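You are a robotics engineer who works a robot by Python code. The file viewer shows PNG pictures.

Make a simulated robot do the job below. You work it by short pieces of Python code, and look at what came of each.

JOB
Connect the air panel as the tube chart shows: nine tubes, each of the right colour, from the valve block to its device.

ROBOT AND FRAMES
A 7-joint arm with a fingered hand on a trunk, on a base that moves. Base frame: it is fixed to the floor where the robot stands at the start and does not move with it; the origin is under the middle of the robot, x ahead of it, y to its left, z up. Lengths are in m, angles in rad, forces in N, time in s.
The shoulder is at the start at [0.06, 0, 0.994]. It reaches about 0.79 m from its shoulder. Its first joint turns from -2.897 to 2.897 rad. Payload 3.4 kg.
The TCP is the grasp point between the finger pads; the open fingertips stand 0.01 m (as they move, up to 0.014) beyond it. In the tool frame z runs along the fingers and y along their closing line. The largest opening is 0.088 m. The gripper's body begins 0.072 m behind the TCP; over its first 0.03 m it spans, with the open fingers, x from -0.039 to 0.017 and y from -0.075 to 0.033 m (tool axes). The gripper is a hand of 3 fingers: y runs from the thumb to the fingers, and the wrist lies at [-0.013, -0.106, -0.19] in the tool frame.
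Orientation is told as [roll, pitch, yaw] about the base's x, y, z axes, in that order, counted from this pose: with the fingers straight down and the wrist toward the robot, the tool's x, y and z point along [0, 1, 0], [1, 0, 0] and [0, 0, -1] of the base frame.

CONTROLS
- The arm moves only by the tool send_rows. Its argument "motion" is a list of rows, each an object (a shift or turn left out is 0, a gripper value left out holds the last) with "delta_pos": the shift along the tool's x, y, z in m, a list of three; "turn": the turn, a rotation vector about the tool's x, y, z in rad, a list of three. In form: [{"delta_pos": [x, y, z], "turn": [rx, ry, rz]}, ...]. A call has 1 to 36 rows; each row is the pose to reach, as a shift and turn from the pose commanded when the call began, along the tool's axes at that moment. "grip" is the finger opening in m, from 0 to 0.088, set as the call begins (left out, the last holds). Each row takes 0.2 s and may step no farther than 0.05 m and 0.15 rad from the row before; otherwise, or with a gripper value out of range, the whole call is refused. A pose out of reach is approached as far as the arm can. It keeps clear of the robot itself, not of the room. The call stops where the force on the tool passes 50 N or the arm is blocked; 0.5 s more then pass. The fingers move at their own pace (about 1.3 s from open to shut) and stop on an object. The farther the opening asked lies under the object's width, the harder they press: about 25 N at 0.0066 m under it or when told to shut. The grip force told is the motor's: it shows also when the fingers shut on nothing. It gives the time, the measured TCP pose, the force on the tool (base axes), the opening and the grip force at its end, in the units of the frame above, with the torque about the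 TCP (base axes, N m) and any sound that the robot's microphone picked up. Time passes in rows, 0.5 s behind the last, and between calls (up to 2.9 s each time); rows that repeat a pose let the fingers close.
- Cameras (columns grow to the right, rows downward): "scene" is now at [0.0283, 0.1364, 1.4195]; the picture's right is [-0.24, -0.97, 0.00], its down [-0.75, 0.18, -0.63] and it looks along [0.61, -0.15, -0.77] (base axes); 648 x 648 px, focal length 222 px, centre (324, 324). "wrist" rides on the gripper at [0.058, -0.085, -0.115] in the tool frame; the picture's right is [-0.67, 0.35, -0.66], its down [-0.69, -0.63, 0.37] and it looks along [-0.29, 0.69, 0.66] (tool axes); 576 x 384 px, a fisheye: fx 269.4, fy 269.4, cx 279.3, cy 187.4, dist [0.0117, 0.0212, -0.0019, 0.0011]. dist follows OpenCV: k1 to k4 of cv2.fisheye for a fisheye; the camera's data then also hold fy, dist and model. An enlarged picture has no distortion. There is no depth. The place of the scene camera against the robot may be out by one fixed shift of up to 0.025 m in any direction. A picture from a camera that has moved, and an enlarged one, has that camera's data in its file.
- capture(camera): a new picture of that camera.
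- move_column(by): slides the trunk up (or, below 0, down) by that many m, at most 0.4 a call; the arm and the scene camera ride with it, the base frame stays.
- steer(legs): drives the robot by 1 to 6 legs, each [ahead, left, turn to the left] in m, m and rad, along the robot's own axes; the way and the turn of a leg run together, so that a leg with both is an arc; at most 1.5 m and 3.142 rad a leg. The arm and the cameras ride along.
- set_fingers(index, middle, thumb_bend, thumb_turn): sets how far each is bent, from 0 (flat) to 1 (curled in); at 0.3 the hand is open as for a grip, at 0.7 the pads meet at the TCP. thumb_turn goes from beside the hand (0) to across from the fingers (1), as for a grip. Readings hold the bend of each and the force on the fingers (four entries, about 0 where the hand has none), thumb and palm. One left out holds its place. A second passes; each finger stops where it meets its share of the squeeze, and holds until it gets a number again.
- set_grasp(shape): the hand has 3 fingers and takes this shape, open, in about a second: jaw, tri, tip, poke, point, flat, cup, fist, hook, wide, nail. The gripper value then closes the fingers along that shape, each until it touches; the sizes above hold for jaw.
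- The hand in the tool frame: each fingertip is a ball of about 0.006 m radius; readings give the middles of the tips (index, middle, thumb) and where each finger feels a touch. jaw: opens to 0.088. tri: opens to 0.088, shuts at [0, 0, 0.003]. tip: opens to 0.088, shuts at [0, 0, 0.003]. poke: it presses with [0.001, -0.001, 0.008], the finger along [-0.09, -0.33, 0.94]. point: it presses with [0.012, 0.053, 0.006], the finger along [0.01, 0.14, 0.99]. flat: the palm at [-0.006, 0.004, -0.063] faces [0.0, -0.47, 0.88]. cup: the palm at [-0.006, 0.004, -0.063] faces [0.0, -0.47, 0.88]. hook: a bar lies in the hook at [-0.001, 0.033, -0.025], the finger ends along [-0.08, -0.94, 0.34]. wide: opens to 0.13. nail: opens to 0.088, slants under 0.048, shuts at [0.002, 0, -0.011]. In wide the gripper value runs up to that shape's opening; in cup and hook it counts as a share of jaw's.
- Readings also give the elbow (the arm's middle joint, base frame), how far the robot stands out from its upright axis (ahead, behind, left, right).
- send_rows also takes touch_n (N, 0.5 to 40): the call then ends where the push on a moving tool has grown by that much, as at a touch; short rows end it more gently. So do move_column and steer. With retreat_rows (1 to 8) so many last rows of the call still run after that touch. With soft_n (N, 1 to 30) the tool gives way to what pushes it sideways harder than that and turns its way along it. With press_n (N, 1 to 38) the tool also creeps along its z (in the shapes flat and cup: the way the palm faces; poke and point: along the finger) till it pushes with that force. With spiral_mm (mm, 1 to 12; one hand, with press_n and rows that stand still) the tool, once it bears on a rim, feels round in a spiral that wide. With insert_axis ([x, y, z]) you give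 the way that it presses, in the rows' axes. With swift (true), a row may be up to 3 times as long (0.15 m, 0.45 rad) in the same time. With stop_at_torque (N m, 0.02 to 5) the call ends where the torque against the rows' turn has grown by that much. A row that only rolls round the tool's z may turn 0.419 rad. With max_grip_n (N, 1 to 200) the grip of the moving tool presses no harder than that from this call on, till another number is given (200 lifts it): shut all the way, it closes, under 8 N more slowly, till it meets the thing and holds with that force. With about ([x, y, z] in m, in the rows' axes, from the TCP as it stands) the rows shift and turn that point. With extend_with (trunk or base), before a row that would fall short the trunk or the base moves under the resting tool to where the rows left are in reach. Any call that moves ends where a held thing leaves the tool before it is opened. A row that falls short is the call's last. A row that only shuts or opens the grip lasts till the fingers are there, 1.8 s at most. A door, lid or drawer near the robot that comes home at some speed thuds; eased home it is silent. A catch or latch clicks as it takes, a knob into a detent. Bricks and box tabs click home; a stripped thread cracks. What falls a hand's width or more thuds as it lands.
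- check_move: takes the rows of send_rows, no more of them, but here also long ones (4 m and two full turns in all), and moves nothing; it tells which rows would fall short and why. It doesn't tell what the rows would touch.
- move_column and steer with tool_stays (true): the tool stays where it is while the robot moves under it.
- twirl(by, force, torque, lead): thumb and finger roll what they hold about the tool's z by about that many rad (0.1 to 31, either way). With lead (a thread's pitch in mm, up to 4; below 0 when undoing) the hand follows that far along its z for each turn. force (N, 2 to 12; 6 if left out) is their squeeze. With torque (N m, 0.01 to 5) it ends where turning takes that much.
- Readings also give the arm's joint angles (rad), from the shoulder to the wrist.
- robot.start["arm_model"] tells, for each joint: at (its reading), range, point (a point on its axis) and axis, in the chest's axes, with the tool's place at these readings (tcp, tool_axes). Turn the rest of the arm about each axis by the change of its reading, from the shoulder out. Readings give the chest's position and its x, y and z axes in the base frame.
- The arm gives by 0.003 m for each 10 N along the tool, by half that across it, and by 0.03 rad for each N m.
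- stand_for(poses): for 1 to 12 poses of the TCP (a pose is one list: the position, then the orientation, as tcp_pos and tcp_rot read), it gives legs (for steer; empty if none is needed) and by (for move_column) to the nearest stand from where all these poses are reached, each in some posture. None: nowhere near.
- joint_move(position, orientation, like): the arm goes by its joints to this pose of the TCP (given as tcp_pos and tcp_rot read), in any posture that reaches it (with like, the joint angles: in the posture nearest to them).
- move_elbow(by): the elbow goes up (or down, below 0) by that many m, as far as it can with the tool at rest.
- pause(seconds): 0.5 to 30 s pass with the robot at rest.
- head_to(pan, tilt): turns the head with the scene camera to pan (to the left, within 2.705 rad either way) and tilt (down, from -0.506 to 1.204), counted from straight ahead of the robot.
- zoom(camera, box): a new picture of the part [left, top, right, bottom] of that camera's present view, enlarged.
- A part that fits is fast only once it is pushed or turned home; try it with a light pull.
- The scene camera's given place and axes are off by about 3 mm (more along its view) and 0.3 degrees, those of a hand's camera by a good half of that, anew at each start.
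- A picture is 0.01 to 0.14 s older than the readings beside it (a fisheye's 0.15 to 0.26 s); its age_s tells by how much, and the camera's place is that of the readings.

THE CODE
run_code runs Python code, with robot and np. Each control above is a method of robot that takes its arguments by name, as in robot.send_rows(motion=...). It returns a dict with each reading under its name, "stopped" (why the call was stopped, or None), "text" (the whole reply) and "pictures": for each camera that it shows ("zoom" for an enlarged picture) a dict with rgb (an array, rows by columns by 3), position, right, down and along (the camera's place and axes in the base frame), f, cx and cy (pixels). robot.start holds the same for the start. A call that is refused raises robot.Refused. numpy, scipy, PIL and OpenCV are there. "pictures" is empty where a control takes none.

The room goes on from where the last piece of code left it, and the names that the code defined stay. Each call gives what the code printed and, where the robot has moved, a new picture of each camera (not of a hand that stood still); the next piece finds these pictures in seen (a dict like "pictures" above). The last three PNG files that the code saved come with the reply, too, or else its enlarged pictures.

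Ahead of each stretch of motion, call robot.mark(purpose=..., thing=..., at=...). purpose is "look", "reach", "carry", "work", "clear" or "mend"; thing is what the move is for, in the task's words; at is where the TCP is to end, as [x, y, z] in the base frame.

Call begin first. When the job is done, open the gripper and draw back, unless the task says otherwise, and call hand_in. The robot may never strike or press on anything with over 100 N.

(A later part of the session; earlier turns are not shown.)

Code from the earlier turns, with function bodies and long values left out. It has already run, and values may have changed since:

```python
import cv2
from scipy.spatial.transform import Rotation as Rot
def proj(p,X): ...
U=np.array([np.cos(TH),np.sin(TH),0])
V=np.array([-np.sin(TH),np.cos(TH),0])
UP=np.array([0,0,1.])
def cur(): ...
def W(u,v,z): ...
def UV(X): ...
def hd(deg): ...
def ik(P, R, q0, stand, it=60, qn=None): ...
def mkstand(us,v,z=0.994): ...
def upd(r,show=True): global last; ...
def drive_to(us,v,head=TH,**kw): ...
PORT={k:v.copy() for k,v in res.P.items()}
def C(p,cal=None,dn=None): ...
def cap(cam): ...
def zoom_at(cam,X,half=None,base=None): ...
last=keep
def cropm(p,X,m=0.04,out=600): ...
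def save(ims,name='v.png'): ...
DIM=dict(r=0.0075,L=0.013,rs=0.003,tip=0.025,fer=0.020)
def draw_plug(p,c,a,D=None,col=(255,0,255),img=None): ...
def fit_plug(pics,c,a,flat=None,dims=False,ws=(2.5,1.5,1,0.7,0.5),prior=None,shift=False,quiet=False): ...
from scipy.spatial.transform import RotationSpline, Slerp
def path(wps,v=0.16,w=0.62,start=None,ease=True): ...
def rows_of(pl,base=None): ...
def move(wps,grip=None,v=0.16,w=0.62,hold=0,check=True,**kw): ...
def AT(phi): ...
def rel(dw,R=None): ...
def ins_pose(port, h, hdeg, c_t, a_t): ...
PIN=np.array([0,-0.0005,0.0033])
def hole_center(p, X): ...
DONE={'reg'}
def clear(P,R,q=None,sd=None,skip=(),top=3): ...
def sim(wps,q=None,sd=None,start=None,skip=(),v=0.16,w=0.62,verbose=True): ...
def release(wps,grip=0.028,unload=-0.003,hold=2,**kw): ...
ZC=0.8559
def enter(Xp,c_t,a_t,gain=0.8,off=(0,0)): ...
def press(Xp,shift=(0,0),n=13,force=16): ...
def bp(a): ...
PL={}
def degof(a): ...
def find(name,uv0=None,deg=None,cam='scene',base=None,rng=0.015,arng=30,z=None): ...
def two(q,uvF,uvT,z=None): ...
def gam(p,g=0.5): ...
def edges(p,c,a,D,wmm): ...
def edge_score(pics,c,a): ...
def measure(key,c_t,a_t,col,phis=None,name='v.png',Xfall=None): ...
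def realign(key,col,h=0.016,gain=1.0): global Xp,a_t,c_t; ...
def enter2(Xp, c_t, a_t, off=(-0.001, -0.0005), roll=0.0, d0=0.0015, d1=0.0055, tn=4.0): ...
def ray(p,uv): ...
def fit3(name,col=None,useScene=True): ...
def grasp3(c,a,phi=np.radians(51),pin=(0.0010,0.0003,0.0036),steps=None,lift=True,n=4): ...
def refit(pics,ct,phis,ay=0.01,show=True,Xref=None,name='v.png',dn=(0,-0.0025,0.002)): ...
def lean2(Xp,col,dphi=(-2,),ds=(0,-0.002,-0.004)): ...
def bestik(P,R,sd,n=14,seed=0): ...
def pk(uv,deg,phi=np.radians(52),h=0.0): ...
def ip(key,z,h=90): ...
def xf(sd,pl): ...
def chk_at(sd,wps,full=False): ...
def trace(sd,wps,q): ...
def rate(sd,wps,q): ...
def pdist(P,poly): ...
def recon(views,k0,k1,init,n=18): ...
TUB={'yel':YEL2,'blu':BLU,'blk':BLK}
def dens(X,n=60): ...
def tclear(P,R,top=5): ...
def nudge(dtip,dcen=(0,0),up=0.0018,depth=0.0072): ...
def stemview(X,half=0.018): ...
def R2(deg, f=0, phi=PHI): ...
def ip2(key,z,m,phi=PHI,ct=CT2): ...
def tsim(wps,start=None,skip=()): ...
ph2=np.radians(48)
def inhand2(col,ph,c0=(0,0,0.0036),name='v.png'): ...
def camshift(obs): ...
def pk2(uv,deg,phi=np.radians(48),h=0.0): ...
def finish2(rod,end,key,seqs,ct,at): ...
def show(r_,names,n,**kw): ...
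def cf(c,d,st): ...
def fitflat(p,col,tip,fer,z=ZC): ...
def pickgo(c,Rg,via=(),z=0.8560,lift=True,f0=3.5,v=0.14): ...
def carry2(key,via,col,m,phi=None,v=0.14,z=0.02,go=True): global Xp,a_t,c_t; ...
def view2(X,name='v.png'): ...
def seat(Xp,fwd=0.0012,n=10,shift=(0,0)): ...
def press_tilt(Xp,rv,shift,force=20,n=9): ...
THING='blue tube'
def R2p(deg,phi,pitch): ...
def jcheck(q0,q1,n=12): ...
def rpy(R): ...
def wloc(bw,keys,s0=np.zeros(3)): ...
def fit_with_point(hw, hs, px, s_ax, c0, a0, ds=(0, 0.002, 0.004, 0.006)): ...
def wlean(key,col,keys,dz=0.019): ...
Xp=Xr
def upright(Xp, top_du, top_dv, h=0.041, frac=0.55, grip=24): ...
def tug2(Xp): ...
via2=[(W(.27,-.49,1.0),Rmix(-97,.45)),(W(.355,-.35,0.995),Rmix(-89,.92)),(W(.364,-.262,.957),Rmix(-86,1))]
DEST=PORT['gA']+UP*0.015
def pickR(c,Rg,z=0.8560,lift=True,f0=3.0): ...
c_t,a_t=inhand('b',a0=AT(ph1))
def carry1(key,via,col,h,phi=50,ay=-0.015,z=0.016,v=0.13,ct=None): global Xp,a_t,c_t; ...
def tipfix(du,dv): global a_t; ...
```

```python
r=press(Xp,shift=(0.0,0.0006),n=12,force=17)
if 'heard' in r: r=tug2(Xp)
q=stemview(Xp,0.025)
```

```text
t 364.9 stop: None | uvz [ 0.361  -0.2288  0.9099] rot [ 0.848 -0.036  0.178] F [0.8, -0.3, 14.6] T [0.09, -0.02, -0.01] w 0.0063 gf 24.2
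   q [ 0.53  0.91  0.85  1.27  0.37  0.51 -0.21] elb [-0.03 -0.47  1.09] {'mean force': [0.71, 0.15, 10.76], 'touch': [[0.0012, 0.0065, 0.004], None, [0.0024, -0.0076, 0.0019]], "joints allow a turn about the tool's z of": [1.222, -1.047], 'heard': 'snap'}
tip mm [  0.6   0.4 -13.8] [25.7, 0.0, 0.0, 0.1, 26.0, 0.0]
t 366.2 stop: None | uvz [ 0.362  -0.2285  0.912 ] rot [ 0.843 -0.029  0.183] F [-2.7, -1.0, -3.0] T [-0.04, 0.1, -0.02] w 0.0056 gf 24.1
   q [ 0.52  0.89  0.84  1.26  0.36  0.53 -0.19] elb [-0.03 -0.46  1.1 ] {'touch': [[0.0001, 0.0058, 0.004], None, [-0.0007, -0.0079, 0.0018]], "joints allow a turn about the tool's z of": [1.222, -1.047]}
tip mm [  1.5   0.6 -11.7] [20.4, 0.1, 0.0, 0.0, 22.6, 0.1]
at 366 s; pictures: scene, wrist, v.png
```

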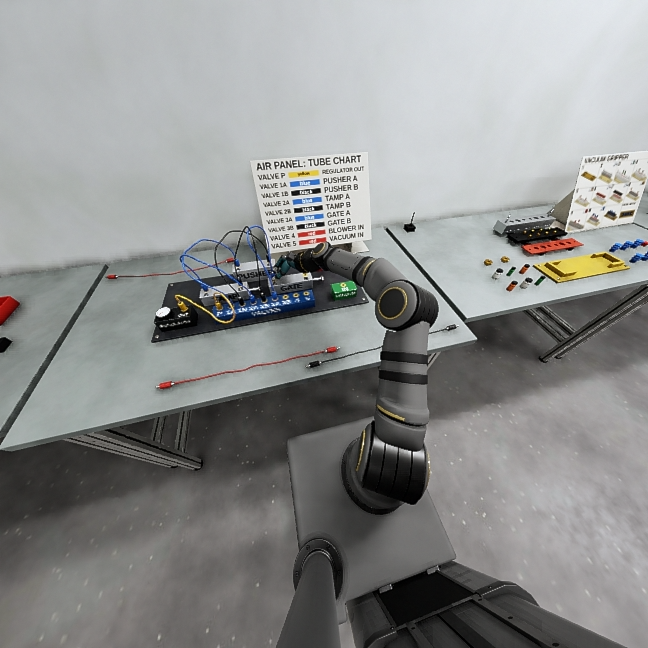

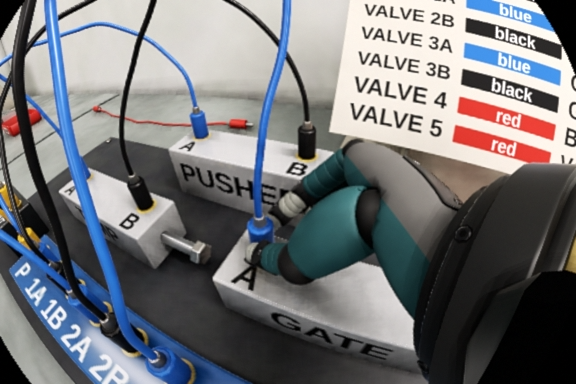

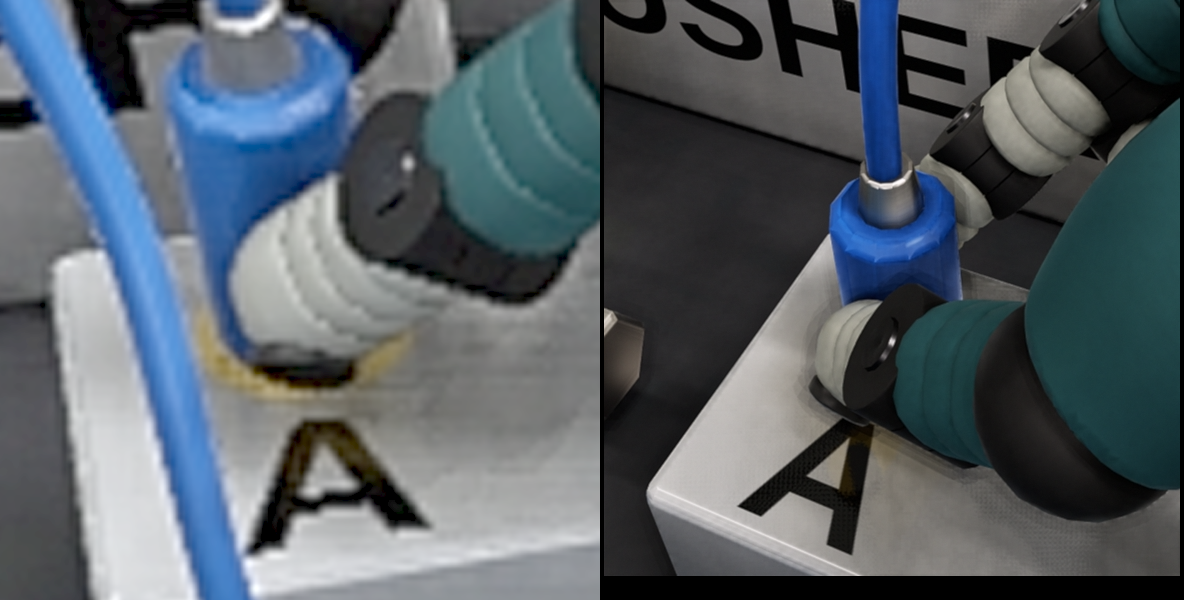

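```python
DONE.add('gA'); r=release(None,grip=0.026,unload=-0.002)
bs=cap('scene'); V9=zoom_at('scene',W(0.33,-0.18,0.98),56,bs); V9w=cap('wrist')
X=W(0.03,-0.30,ZC); qs=cropm(zoom_at('scene',X,54,bs),X,0.06,600); save([gam(V9,0.7),gam(qs,0.7)])
PL['r1R']=(W(0.06,-0.354,ZC),hd(-88)); im=find('r1R',base=bs); im=find('r1L',(0.06,0.083),92,base=bs)
```

```text
t 367.9 stop: None | uvz [ 0.3646 -0.2553  0.9494] rot [ 0.843 -0.029  0.181] F [-0.4, -1.2, -0.7] T [-0.01, -0.02, 0.03] w 0.0267 gf 0.1
   q [ 0.55  0.85  0.83  1.19  0.36  0.65 -0.15] elb [-0.04 -0.47  1.11] {"joints allow a turn about the tool's z of": [1.047, -1.047]}
r1R 0.93 fit c [ 0.0655 -0.352   0.8559] a [ 0.0021 -1.      0.    ] deg -89.9 n [[('b', 105), ('s', 35), ('f', 10)]] cost 3.3  
r1L 0.90 fit c [0.0661 0.0839 0.8559] a [0.0028 1.     0.    ] deg 89.8 n [[('b', 122), ('s', 33), ('f', 13)]] cost 2.9
at 368 s; pictures: scene, wrist, v.png
```

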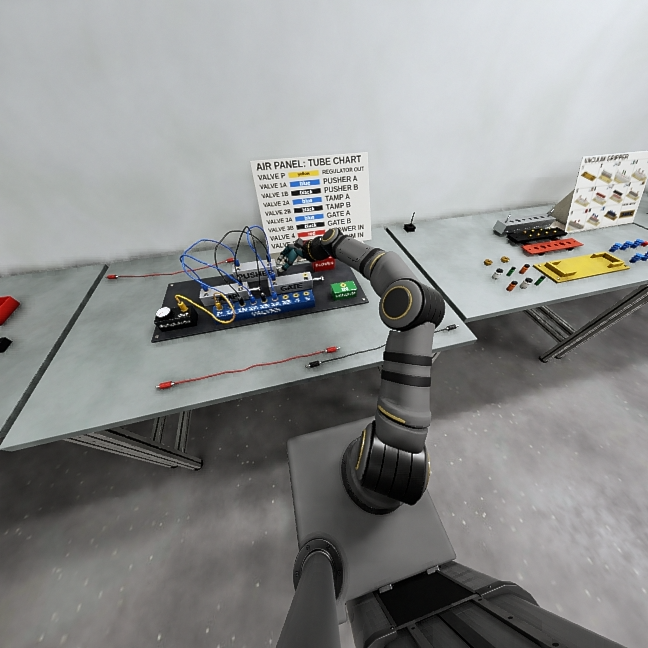

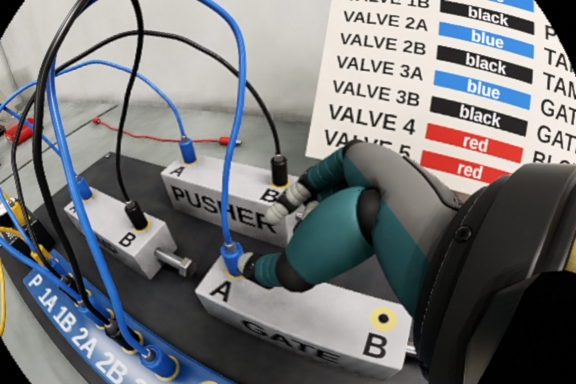

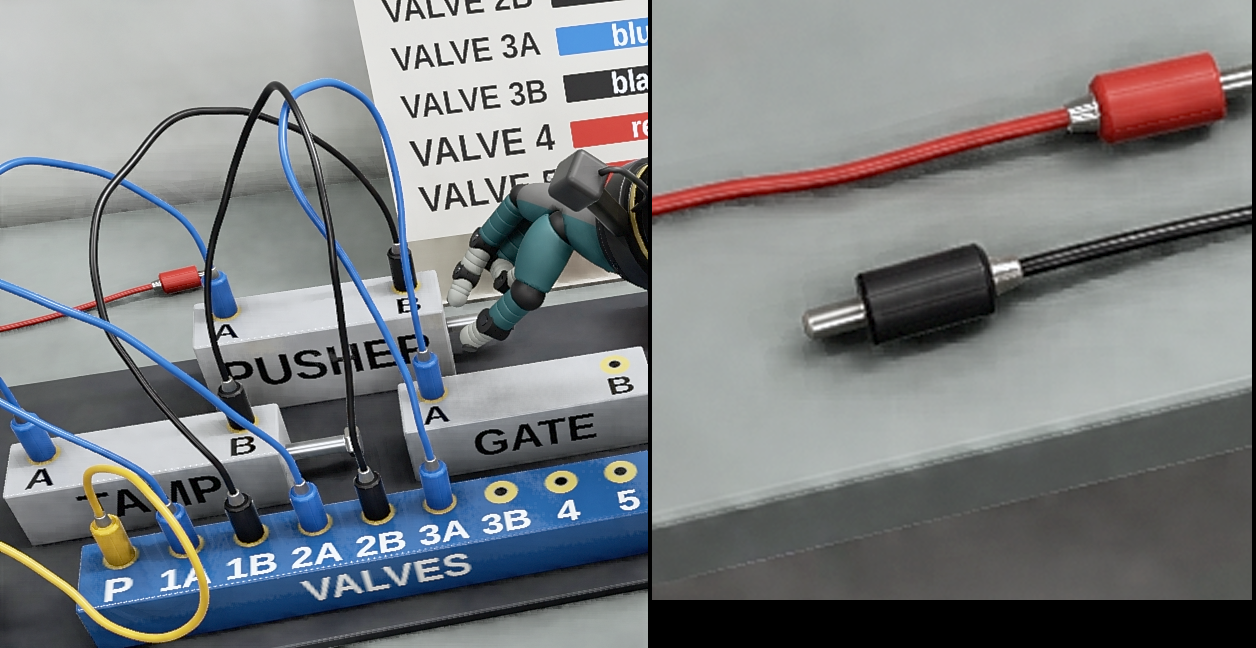

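```python
c,a=fitflat(qs,'k',(156,324),(368,266)); PL['k2L']=(c,a)
TUB['k1']=np.array([(0.275,-0.1875,0.924),(0.272,-0.187,0.98),(0.275,-0.19,1.04),(0.31,-0.19,1.09),(0.36,-0.16,1.06),(0.37,-0.125,0.99),(0.3635,-0.117,0.93)])
TUB['b2']=np.array([(0.275,-0.2215,0.924),(0.272,-0.21,0.98),(0.275,-0.185,1.04),(0.32,-0.205,1.09),(0.375,-0.235,1.05),(0.372,-0.23,0.99),(0.363,-0.227,0.93)])
Rg=R2(degof(a),0,np.radians(46)); Pg=c-Rg@PIN
v3=[(W(.06,-.29,.935),R2(100,.2,ph2)),(W(.17,-.27,.965),R2(150,.6,ph2)),(W(.25,-.262,.96),R2(197,.93,ph2))]
T,R=cur(); Rm=Slerp([0,1],Rot.from_matrix([R,Rg])); q0=np.array(last['joint angles'])
for us,v in ((-0.30,-0.33),(-0.31,-0.38),(-0.29,-0.28),(-0.315,-0.35)):
    sd=mkstand(us,v,0.95); dB=W(us,v,0)-W(*UV(last['chest position'])[:2],0)-0.06*U
    w0=[(W(.36,-.33,.98),Rm(0.15).as_matrix()),(W(.24,-.40,1.0),Rm(0.7).as_matrix()),(W(.06,-.345,.95)-dB,Rg)]
    q=sim(w0,verbose=False); r0=sim.res
    s1,q1=rate(sd,[(Pg+UP*0.028,Rg),(Pg,Rg)],q); s2,q2=rate(sd,[(Pg+UP*0.032,Rg)]+v3+[ip2('3B',0.02,210,np.radians(52)),ip2('3B',-0.012,210,np.radians(52))],q1)
    print(us,v,np.round(r0,2),'|',s1,np.round(q1,2),'|',s2,np.round(q2,2))
    print('    ',chk_at(sd,[(P+dB,R_) for P,R_ in w0]+[(Pg+UP*0.028,Rg),(Pg,Rg),(Pg+UP*0.032,Rg)]+v3+[ip2('3B',0.02,210,np.radians(52))]))
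```

```text
fit c [ 0.0324 -0.2954  0.8559] a [-0.0499  0.9988 -0.    ] deg 92.9 n [[('b', 98), ('s', 33), ('f', 18)]] cost 11.9  
-0.3 -0.33 [0.   0.4  0.19 0.04] | err 0.000 marg 0.11 dq 0.23 q6 0.79..1.25 q4 2.18..2.45 [ 1.83  0.14  1.4   2.45  1.28  0.79 -1.26] | err 0.000 marg 0.02 dq 0.28 q6 0.87..1.80 q4 1.13..2.45 [ 2.72 -1.12  1.93  1.16  2.02  1.8  -2.98]
     every row is in reach
-0.31 -0.38 [0.   0.35 0.31 0.04] | err 0.000 marg 0.08 dq 0.15 q6 0.96..1.22 q4 2.23..2.48 [ 1.83 -0.19  1.55  2.48  1.62  0.96 -1.28] | err 0.000 marg 0.04 dq 0.17 q6 0.98..1.61 q4 1.10..2.48 [ 2.71 -1.02  2.15  1.13  1.85  1.61 -2.96]
     every row is in reach
-0.29 -0.28 [0.   0.49 0.16 0.04] | err 0.000 marg 0.18 dq 0.20 q6 0.84..1.23 q4 2.10..2.38 [ 1.84  0.25  1.25  2.38  1.07  0.84 -1.22] | err 0.000 marg 0.01 dq 0.33 q6 0.87..1.96 q4 1.11..2.38 [ 2.8  -1.23  1.78  1.15  2.17  1.96 -2.99]
     every row is in reach
-0.315 -0.35 [0.   0.42 0.17 0.04] | err 0.000 marg 0.14 dq 0.29 q6 0.67..1.17 q4 2.17..2.43 [ 1.7   0.22  1.38  2.43  1.3   0.67 -1.23] | err 0.000 marg 0.04 dq 0.35 q6 0.63..1.66 q4 1.03..2.42 [ 2.81 -1.03  2.19  1.06  1.82  1.64 -2.96]
     every row is in reach
at 368 s; pictures: scene, wrist
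```

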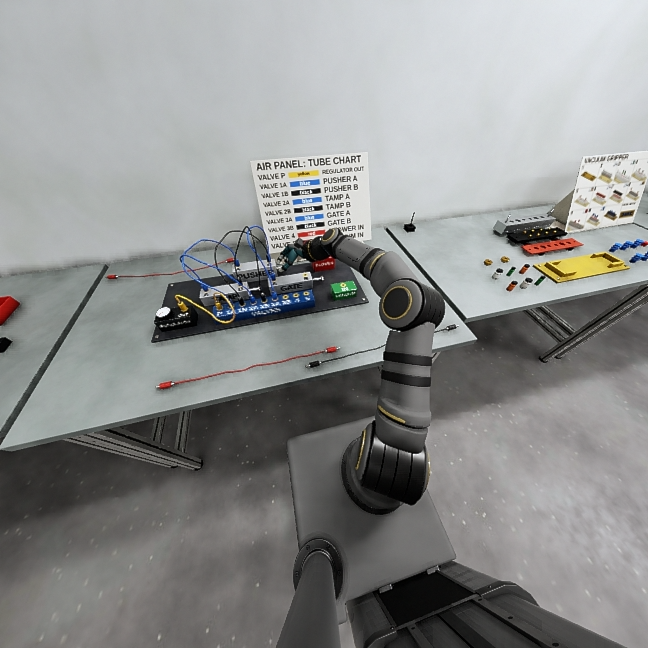

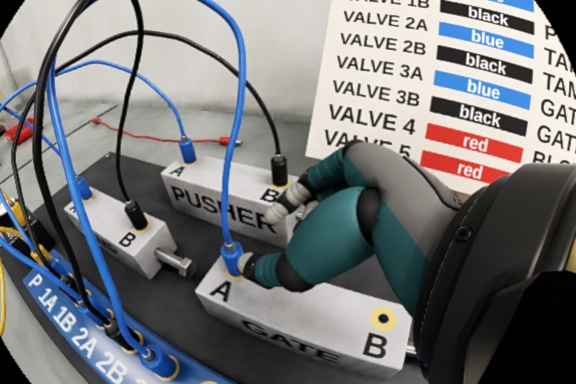

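```python
us,v=-0.315,-0.37; sd=mkstand(us,v,0.95); dB=W(us,v,0)-W(*UV(last['chest position'])[:2],0)-0.06*U
Pa=W(.036,-.335,.935); ql=np.array([-0.1,-0.1,0.0,2.3,1.3,0.7,-0.9])
for i in range(3): ql,e=ik(Pa,Rg,ql,sd)
print(np.round(ql,2),e,UV(Pa-dB))
w0=[(W(.362,-.31,.975),Rm(0.08).as_matrix()),(W(.33,-.36,1.0),Rm(0.3).as_matrix())]
q=sim(w0); tsim(w0); jcheck(q,ql)
s1,q1=rate(sd,[(Pg+UP*0.028,Rg),(Pg,Rg)],ql); s2,q2=rate(sd,[(Pg+UP*0.032,Rg)]+v3+[ip2('3B',0.02,210,np.radians(52)),ip2('3B',-0.012,210,np.radians(52))],q1); print(s1,np.round(q1,2),'|',s2,np.round(q2,2))
print('direct'); jcheck(q0,ql)
```

```text
[ 0.14 -0.13 -0.26  2.31  1.16  0.94 -0.92] 2.2814142483028772e-05 [ 0.1197 -0.3398  0.935 ]
sim rows 7 err 0.0001 margin 1.07 maxdq 0.07 q [ 0.8   0.73  0.87  1.2   0.41  0.89 -0.21] [('thumb-pluggA', 41), ('index-pluggA', 42), ('thumb-gate', 55), ('index-gate', 75), ('mid-gate', 81)]
   tubes [('index-b2', 32), ('thumb-b2', 37), ('mid-b2', 55), ('index-blk', 70)]
0.00 [ 0.33 -0.36  1.  ] [('index-gate', 105), ('thumb-gate', 106)] [('index-b2', 128)]
0.18 [ 0.29  -0.327  0.957] [('index-gate', 64), ('thumb-valve', 69)] [('index-b2', 108)]
0.36 [ 0.249 -0.32   0.93 ] [('index-valve', 39), ('thumb-valve', 44)] [('index-b2', 93)]
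0.55 [ 0.208 -0.325  0.919] [('index-valve', 31), ('mid-valve', 39)] [('index-b2', 106)]
0.73 [ 0.171 -0.334  0.921] [('index-valve', 53), ('mid-valve', 59)] [('index-b2', 131)]
0.91 [ 0.136 -0.34   0.929] [('index-valve', 86), ('mid-table', 89)] [('index-b2', 160)]
1.00 [ 0.12  -0.341  0.934] [('mid-table', 94), ('index-valve', 103)] [('index-b2', 174)]
err 0.000 marg 0.11 dq 0.13 q6 0.81..0.93 q4 2.32..2.45 [ 0.07  0.03 -0.22  2.45  1.5   0.82 -1.28] | err 0.000 marg 0.12 dq 0.18 q6 0.69..1.18 q4 1.05..2.45 [ 0.29  0.85  0.35  1.08  0.86  1.14 -2.84]
direct
0.00 [ 0.365 -0.256  0.949] [('thumb-pluggA', 37), ('index-pluggA', 37)] [('index-b2', 28)]
0.18 [ 0.313 -0.249  0.914] [('index-gate', 18), ('index-pluggA', 22)] [('index-b2', 26)]
0.36 [ 0.264 -0.268  0.895] [('index-valve', 5), ('thumb-valve', 9)] [('index-b2', 44)]
0.55 [ 0.219 -0.295  0.894] [('index-valve', 3), ('mid-valve', 14)] [('index-b2', 73)]
0.73 [ 0.177 -0.32   0.905] [('index-valve', 38), ('mid-valve', 42)] [('index-b2', 113)]
0.91 [ 0.138 -0.336  0.924] [('index-valve', 80), ('mid-table', 84)] [('index-b2', 155)]
1.00 [ 0.12  -0.341  0.934] [('mid-table', 94), ('index-valve', 103)] [('index-b2', 174)]
at 368 s; pictures: none, as the robot has not moved
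```

```python
THING='black tube'; Pa=W(.036,-.338,.95)
for i in range(2): ql,e=ik(Pa,Rg,ql,sd)
robot.mark(purpose='reach',thing=THING,at=[float(x) for x in Pg])
r=move(w0,check=False)
r=upd(robot.joint_move(position=[float(x) for x in Pa-dB],orientation=rpy(Rg),like=[float(x) for x in ql]))
if not r['stopped']: r=drive_to(us,v)
bs=cap('scene'); bw=cap('wrist'); V10=zoom_at('scene',W(0.33,-0.18,0.98),54,bs); V10w=bw
qs=cropm(zoom_at('scene',c,54,bs),c,0.045,500); qw=cropm(zoom_at('wrist',c,54,bw),c,0.045,500); out=[]
for p in (qs,qw):
    p['col']='k'; p['fing']=True; out.append(fit_plug([p],c,a,flat=ZC,ws=(2,1.5,1,0.7,0.5),prior=(0.003,0.1)))
save([draw_plug(gam(p,0.7),*o) for p,o in zip((qs,qw),out)])
```

```text
t 369.8 stop: None | uvz [ 0.3276 -0.3605  0.9992] rot [ 0.824 -0.025  0.173] F [0.2, 0.4, -0.3] T [0.06, 0.02, -0.02] w 0.0266 gf 0.1
   q [ 0.81  0.73  0.87  1.21  0.42  0.88 -0.22] elb [-0.08 -0.5   1.13] {"joints allow a turn about the tool's z of": [1.222, -0.873]}
   err mm [-2.3 -0.7 -0.8] rad 0.0061
t 371.7 stop: None | uvz [ 0.1197 -0.3431  0.9498] rot [ 0.767 -0.004  0.154] F [-0.4, 0.3, -0.7] T [0.0, -0.02, -0.04] w 0.0266 gf 0.0
   q [ 0.22 -0.15 -0.19  2.28  1.14  0.97 -0.87] elb [-0.24 -0.38  1.21] 
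t 373.1 stop: None | uvz [ 0.0332 -0.3328  0.9498] rot [ 0.77  -0.003  0.162] F [0.0, -0.3, 0.9] T [-0.04, 0.01, -0.01] w 0.0266 gf 0.1
   q [ 0.23 -0.15 -0.18  2.28  1.14  0.97 -0.87] elb [-0.32 -0.37  1.21] 
base [0.072, -0.3671, 0.114] [-0.3777 -0.3679  0.9494]
fit c [ 0.0322 -0.2955  0.8559] a [-0.0546  0.9985 -0.    ] deg 93.1 n [[('b', 97), ('s', 14), ('f', 24)]] cost 12.6  
fit c [ 0.0298 -0.2948  0.8559] a [-0.0527  0.9986 -0.    ] deg 93.0 n [[('b', 107), ('s', 23), ('f', 10)]] cost 10.2
at 373 s; pictures: scene, wrist, v.png
```

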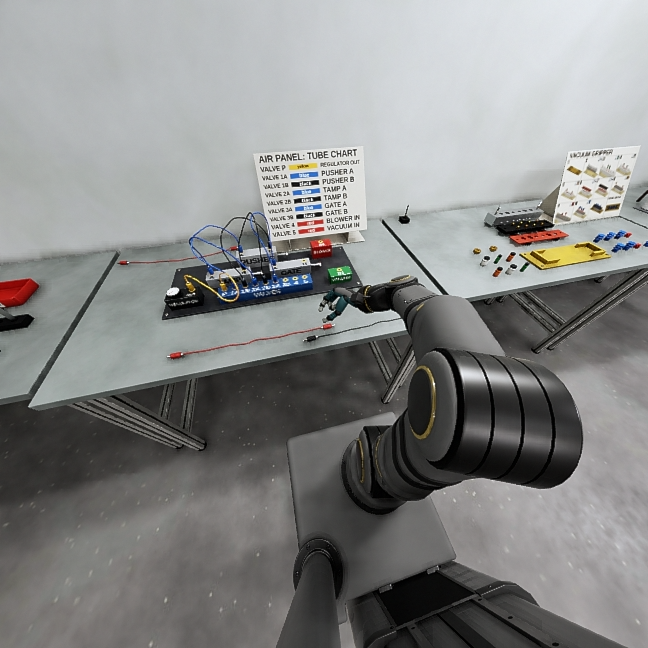

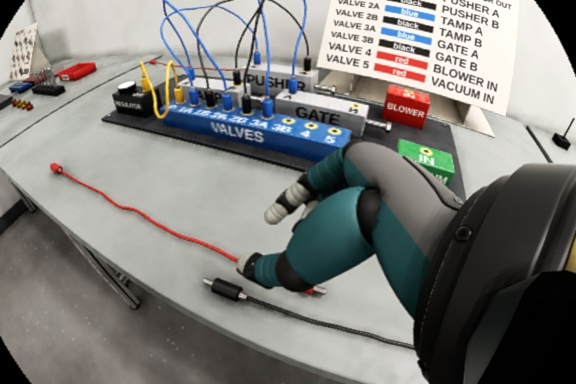

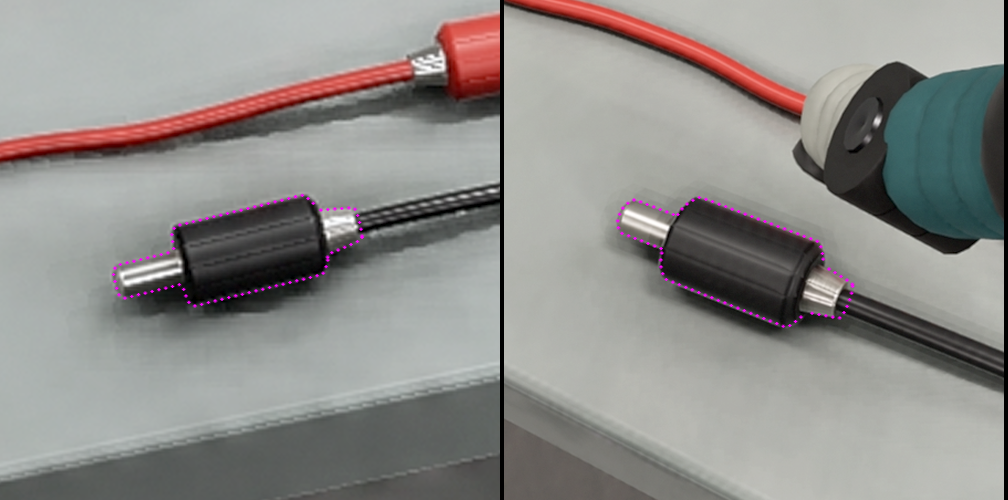

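```python
def pickgo(c,Rg,via=(),z=0.8560,lift=True,f0=3.2,v=0.14):
    Pg=c-Rg@PIN; Pg[2]=z-(Rg@PIN)[2]
    pl=path(list(via)+[(Pg+UP*0.028-Rg[:,2]*0.006,Rg),(Pg+UP*0.005,Rg)],v=v)+[(Pg+UP*h,Rg) for h in (0.002,0.0007,0)]
    rr=robot.check_move(motion=rows_of(pl if len(pl)<=36 else [pl[int(i)] for i in np.linspace(0,len(pl)-1,36)]))
    if 'every row' not in rr['text']: print(rr['text']); return None
    base=cur()
    for i in range(0,len(pl),36):
        r=upd(robot.send_rows(motion=rows_of(pl[i:i+36],base))); base=pl[min(i+35,len(pl)-1)]
        if r['stopped']: return r
    print(r['finger forces'],'plug in tool',cur()[1].T@(c-cur()[0]))
    ff=r['finger forces'][0]+r['finger forces'][4]; dz=float(np.clip((ff-f0)*0.0005,-0.0012,0.002))
    r=upd(robot.send_rows(motion=[rel(UP*dz)]*4,grip=0.0,max_grip_n=10)); print(r['finger forces'],r['fingertips'])
    gap=r['fingertips'][0][1]-r['fingertips'][2][1]; ok=gap>0.018 and min(r['finger forces'][0],r['finger forces'][4])>2.5
    if lift and ok:
        robot.mark(purpose='carry',thing=THING,at=[float(x) for x in DEST])
        r=upd(robot.send_rows(motion=[rel(UP*h) for h in (0.004,0.011,0.020,0.028,0.032)])); print(r['finger forces'],r['fingertips'])
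    return r
c=out[0][0]*0.4+out[1][0]*0.6; DEST=PORT['3B']+UP*0.015
r=pickgo(c,R2(93,0,np.radians(47)),v=0.12)
if r: c_t,a_t=inhand2('k',(-45,-50),c0=(0,-0.001,0.0036))
```

```text
t 375.2 stop: None | uvz [ 0.0327 -0.2981  0.8591] rot [0.754 0.    0.166] F [-1.6, 0.0, 3.2] T [0.02, -0.01, 0.01] w 0.0267 gf 0.1
   q [ 0.16  0.03 -0.14  2.43  1.47  0.81 -1.26] elb [-0.28 -0.38  1.21] {'touch': [[-0.0036, 0.0201, 0.0084], None, [-0.0034, -0.0213, 0.0092]], "joints allow a turn about the tool's z of": [0.349, -3.665]}
[1.7, 0.0, 0.0, 0.1, 1.9, 0.1] plug in tool [ 0.0001 -0.0018  0.0045]
t 376.6 stop: None | uvz [ 0.0315 -0.2976  0.858 ] rot [0.754 0.    0.166] F [-0.5, -0.6, 2.1] T [0.03, 0.04, 0.02] w 0.0116 gf 9.7
   q [ 0.16  0.03 -0.14  2.44  1.48  0.81 -1.26] elb [-0.28 -0.38  1.21] {'mean force': [0.69, 0.07, 4.24], 'touch': [[0.001, 0.0066, 0.002], None, [0.0003, -0.0107, 0.0032]], "joints allow a turn about the tool's z of": [0.349, -3.665]}
[9.6, 0.1, 0.0, 0.0, 12.0, 0.1] [[0.0014, 0.0088, 0.0029], [-0.0069, -0.0033, -0.0416], [0.0003, -0.0131, 0.0014]]
t 378.1 stop: None | uvz [ 0.0332 -0.2987  0.8902] rot [0.754 0.    0.164] F [-0.4, 0.2, 0.0] T [0.02, 0.03, -0.03] w 0.0097 gf 4.3
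   q [ 0.16 -0.07 -0.13  2.41  1.35  0.82 -1.09] elb [-0.3  -0.37  1.21] {'touch': [[0.0, 0.0056, 0.0036], None, [0.0014, -0.0091, 0.0026]], "joints allow a turn about the tool's z of": [3.491, -2.443]}
[4.2, 0.0, 0.0, 0.0, 4.4, 0.0] [[0.0014, 0.0088, 0.0029], [-0.0072, -0.0019, -0.0468], [0.0, -0.0142, 0.0041]]
   phi -48.5 ay 0.011 [ 0.0011 -0.001   0.0036] score 140
   phi -49.2 ay 0.002 [ 0.001  -0.0008  0.0038] score 140
   phi -49.2 ay 0.003 [ 0.001  -0.0008  0.0038] score 140
at 378 s; pictures: scene, wrist, v.png
```

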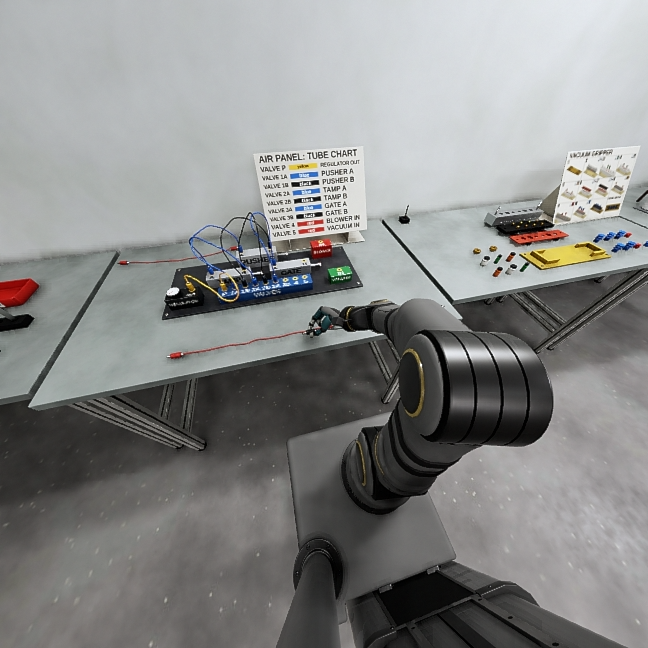

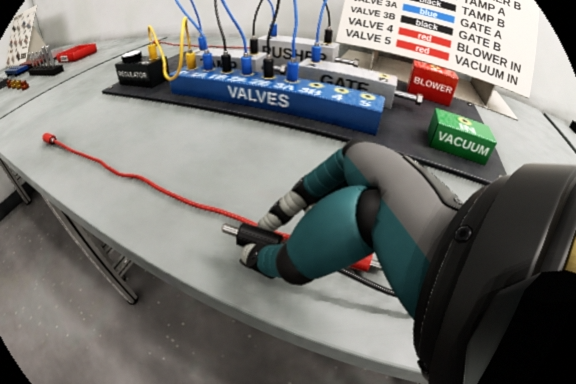

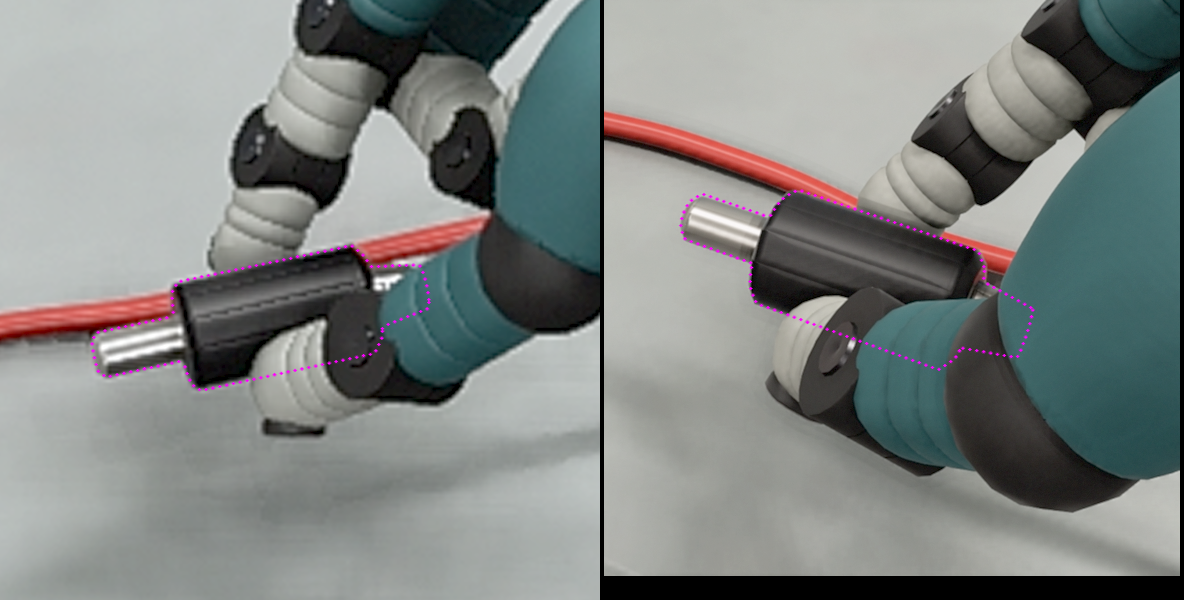

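```python
P,R=ip2('3B',-0.014,214,np.radians(57),c_t); print([(k,round(d*1000)) for k,d in clear(P,R,top=5)])
c_t=np.array([0.0003,-0.001,0.004])
v3=[(W(.05,-.288,.94),R2(100,.2,ph2)),(W(.165,-.268,.968),R2(150,.6,ph2)),(W(.25,-.262,.96),R2(200,.93,ph2))]
r=carry2('3B',v3,'k',214,phi=np.radians(47))
```

```text
[('thumb-valve', 12), ('index-valve', 13), ('index-plug3A', 18), ('cam-vac', 22), ('mid-plug3A', 32)]
sim rows 25 err 0.0001 margin 0.17 maxdq 0.18 q [ 0.23  0.95  0.35  0.75  0.72  1.36 -2.61] [('index-plug3A', 26), ('thumb-plug3A', 47), ('thumb-valve', 48), ('mid-table', 55), ('index-valve', 81)]
   tubes [('index-b2', 24), ('mid-b2', 33), ('index-k1', 52), ('mid-k1', 57)]
25 rows: every row is in reach
t 383.7 stop: None | uvz [ 0.2731 -0.2552  0.9364] rot [-0.818  0.004  2.272] F [0.3, 0.1, 0.0] T [-0.01, 0.01, -0.04] w 0.0104 gf 4.3
   q [ 0.24  0.96  0.36  0.74  0.7   1.36 -2.61] elb [-0.09 -0.41  1.07] {'mean force': [-0.15, 0.17, -0.51], 'touch': [[0.001, 0.0062, 0.0036], None, [0.001, -0.0086, 0.0019]], "joints allow a turn about the tool's z of": [2.094, -0.349]}
   err mm [ 1.   1.2 -1.6] rad 0.0046
scene ring offset uv mm [1.9 0.6] score 13.8
wrist ring offset uv mm [-0.9 -0.2] score 25.4
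   phi -56.0 ay 0.007 [ 0.0019 -0.0029  0.0039] score 102
   phi -57.0 ay 0.024 [ 0.0018 -0.0032  0.0042] score 116
   phi -57.4 ay 0.027 [ 0.0017 -0.0033  0.0043] score 115
tip-port mm [-1.3 -3.1 17.6] centre [ 2.7 -1.1 41.9] tilt [-9.4 -4.8]
at 384 s; pictures: scene, wrist, v.png
```

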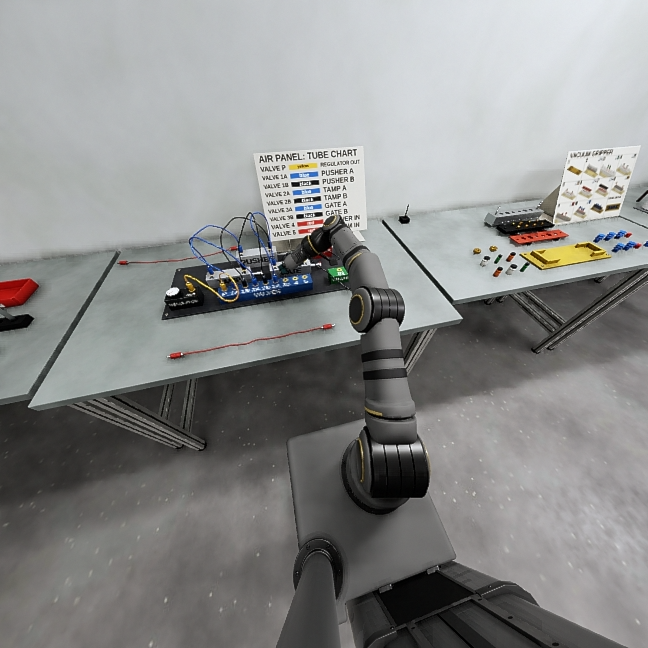

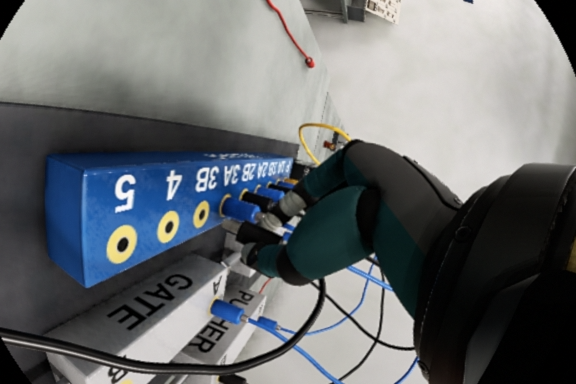

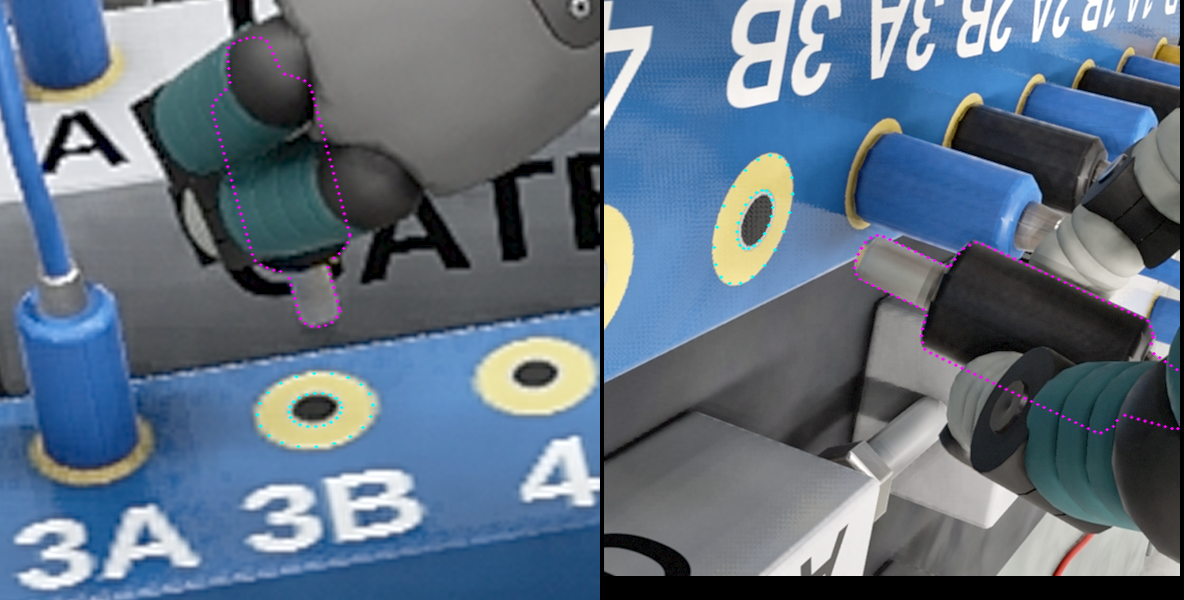

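```python
bw=cap('wrist'); bs=cap('scene'); sw=wloc(bw,['3B','4','5']); key='3B'
hw=zoom_at('wrist',PORT[key]+UP*0.022,56,bw); hs=cropm(zoom_at('scene',PORT[key]+UP*0.02,54,bs),PORT[key]+UP*0.022,0.04)
Xp=hole_center(hw,PORT[key]-sw)[0]; Xs,_=hole_center(hs,PORT[key]+0.0018*U+0.001*V); hs['position']=hs['position']+(Xp-Xs)
for p in (hs,hw): p['fing']=True;p['col']='k'
c_t,a_t=refit([hs,hw],c_t,(-55,-58),ay=0.02,Xref=Xp,name='a.png')
r=enter(Xp,c_t,a_t,0.62,off=(0.0,0.0))
def ferr(key,nb=None):
    bs=cap('scene'); X=PORT[key]+0.0018*U+0.0007*V; q=cropm(zoom_at('scene',X,54,bs),X+UP*0.02+V*0.012,0.04,700); g=gam(q,0.6)['rgb'].copy()
    for d in range(0,13,2): p=proj(C(q),X+UP*(0.044-d*0.001)); cv2.circle(g,(int(p[0]),int(p[1])),2,(255,0,255) if d!=6 else (0,255,0),-1)
    ferr.q=q; ferr.X=X; return g
q,w=view2(Xp); save([ferr('3B'),gam(w,0.7)])
```

```text
3B [-0.9 -0.2  0. ] 25.6 | 4 [-0.8  0.2  0. ] 26.0 | 5 [-0.8  0.5  0. ] 29.2 |   res mm 0.08
  res mm 0.02
  res mm 0.06
wrist shift uvz [ 0.4 -1.   0.6]
   phi -57.0 ay 0.028 [ 0.0014 -0.0027  0.0051] score 114
   phi -56.9 ay 0.029 [ 0.0014 -0.0027  0.005 ] score 114
   phi -57.0 ay 0.028 [ 0.0014 -0.0027  0.0051] score 114
tip-port mm [-1.3 -3.2 17.9] centre [ 2.6 -1.2 42.2] tilt [-9.1 -4.5]
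t 387.2 stop: stopped in row 12: the force on the tool changed by as much as was asked; the commanded pose now lies on the row's line, as far along as the tool got | uvz [ 0.2702 -0.2537  0.9141] rot [-0.929  0.018  2.268] F [0.2, 0.2, 1.9] T [0.04, 0.0, -0.03] w 0.011 gf 10.6
   q [ 0.32  0.9   0.43  1.    0.78  1.2  -2.83] elb [-0.1  -0.42  1.09] {'touch': [[-0.0004, 0.0064, 0.0031], None, [0.0008, -0.0077, 0.0022]], "joints allow a turn about the tool's z of": [1.92, -1.047], 'stopped in row 12': "the force on the tool changed by as much as was asked; the commanded pose now lies on the row's line, as far along as the tool got"}
tip mm [-1.4 -0.2 -4.3] [9.0, 0.0, 0.1, 0.0, 8.8, 0.0]
at 387 s; pictures: scene, wrist, a.png, v.png
```

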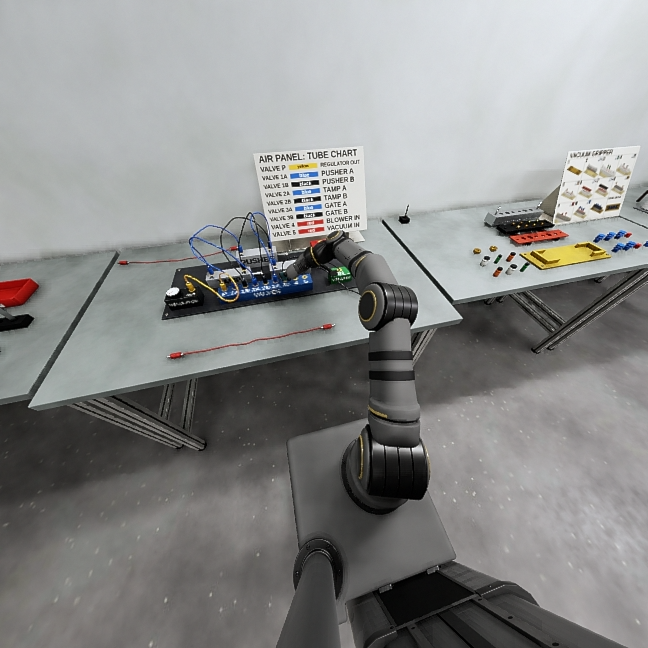

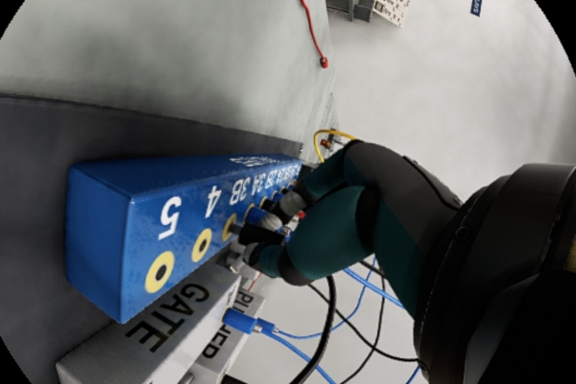

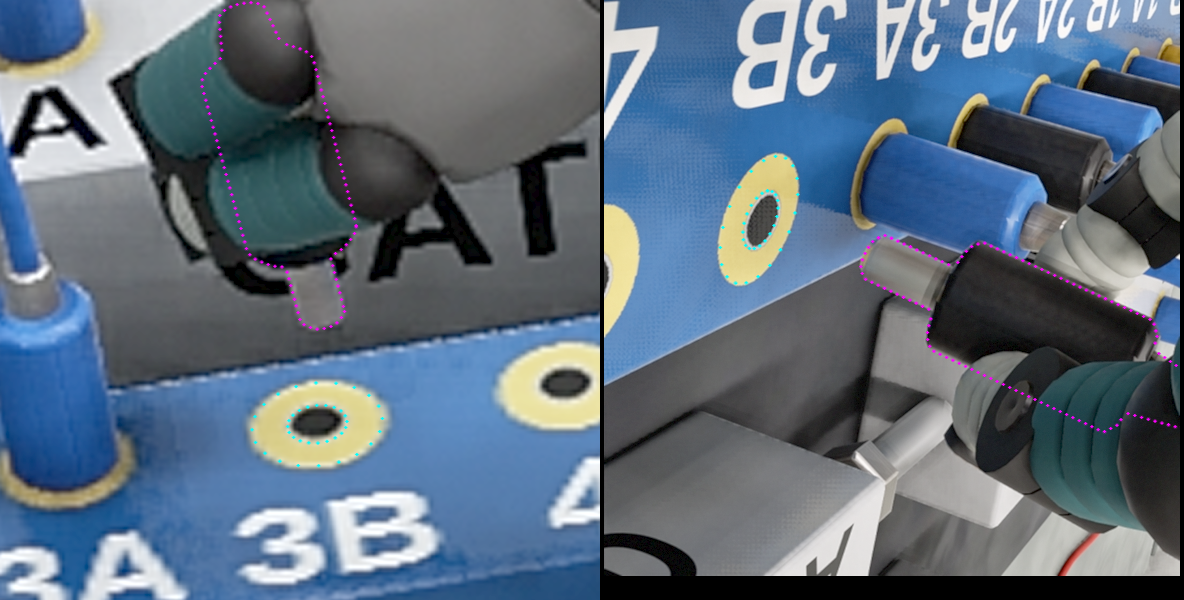

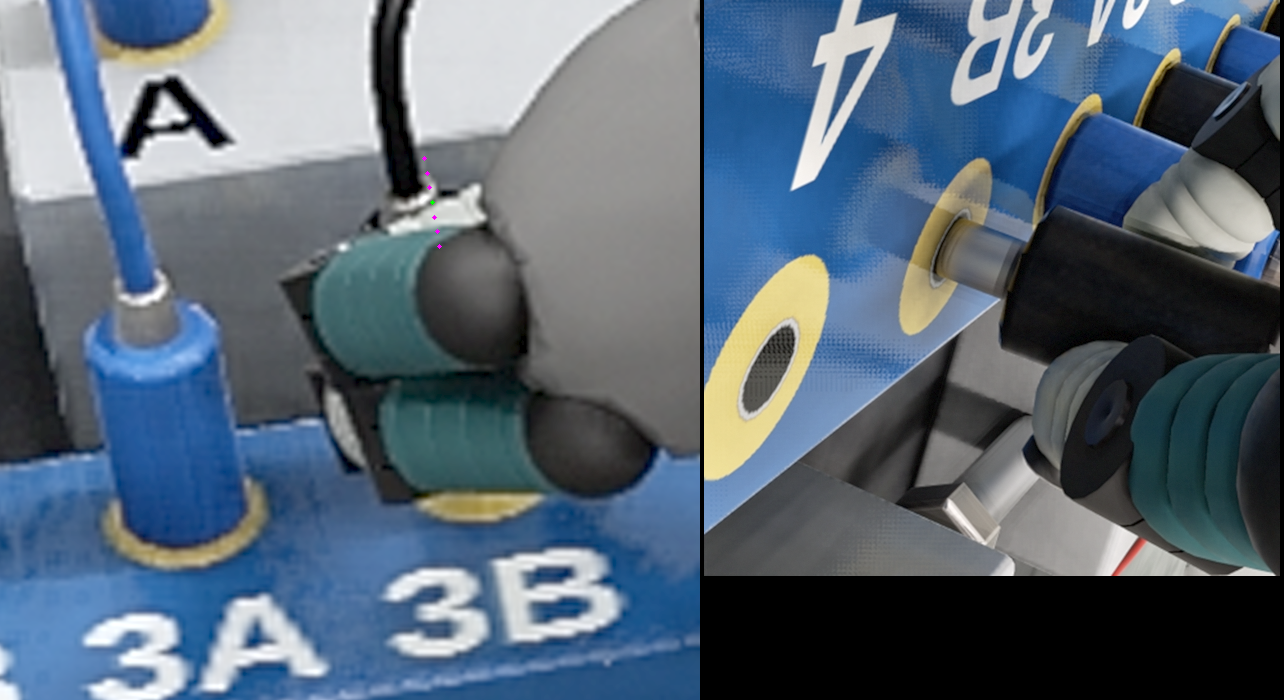

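```python
r=upright(Xp,0.0001,0.0022)
r=press(Xp,n=11,force=17)
if 'heard' in r: r=tug2(Xp)
q,w=view2(Xp)
```

```text
t 388.0 stop: None | uvz [ 0.2698 -0.2557  0.9144] rot [-0.942 -0.005  2.27 ] F [-0.6, 0.6, 2.7] T [0.04, 0.02, 0.0] w 0.0088 gf 24.4
   q [ 0.34  0.91  0.44  1.    0.79  1.21 -2.84] elb [-0.1  -0.43  1.09] {'touch': [[0.0011, 0.007, 0.0029], None, [-0.0003, -0.0082, 0.002]], "joints allow a turn about the tool's z of": [1.92, -1.222]}
[22.1, 0.0, 0.1, 0.0, 21.7, 0.1]
t 390.4 stop: None | uvz [ 0.2695 -0.2552  0.9049] rot [-0.949 -0.006  2.27 ] F [0.9, 1.2, 10.6] T [-0.01, -0.02, -0.01] w 0.0084 gf 23.9
   q [ 0.34  0.92  0.44  1.01  0.8   1.2  -2.87] elb [-0.1  -0.43  1.08] {'mean force': [0.1, 1.1, 10.86], 'touch': [[0.0004, 0.0071, 0.0031], None, [-0.0009, -0.0085, 0.0022]], "joints allow a turn about the tool's z of": [2.094, -1.222], 'heard': 'snap'}
tip mm [ -2.   -0.8 -13.6] [23.1, 0.0, 0.1, 0.0, 23.2, 0.0]
t 392.0 stop: None | uvz [ 0.2713 -0.2555  0.9087] rot [-0.941 -0.006  2.271] F [1.3, 0.3, -3.2] T [-0.02, -0.04, 0.04] w 0.0085 gf 23.9
   q [ 0.34  0.92  0.44  1.    0.79  1.21 -2.85] elb [-0.1  -0.43  1.09] {'touch': [[0.0009, 0.0057, 0.0037], None, [0.0029, -0.0076, 0.0019]], "joints allow a turn about the tool's z of": [1.92, -1.222]}
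tip mm [-0.4 -1.2 -9.8] [19.0, 0.0, 0.1, 0.0, 19.4, 0.0]
at 392 s; pictures: scene, wrist, v.png
```

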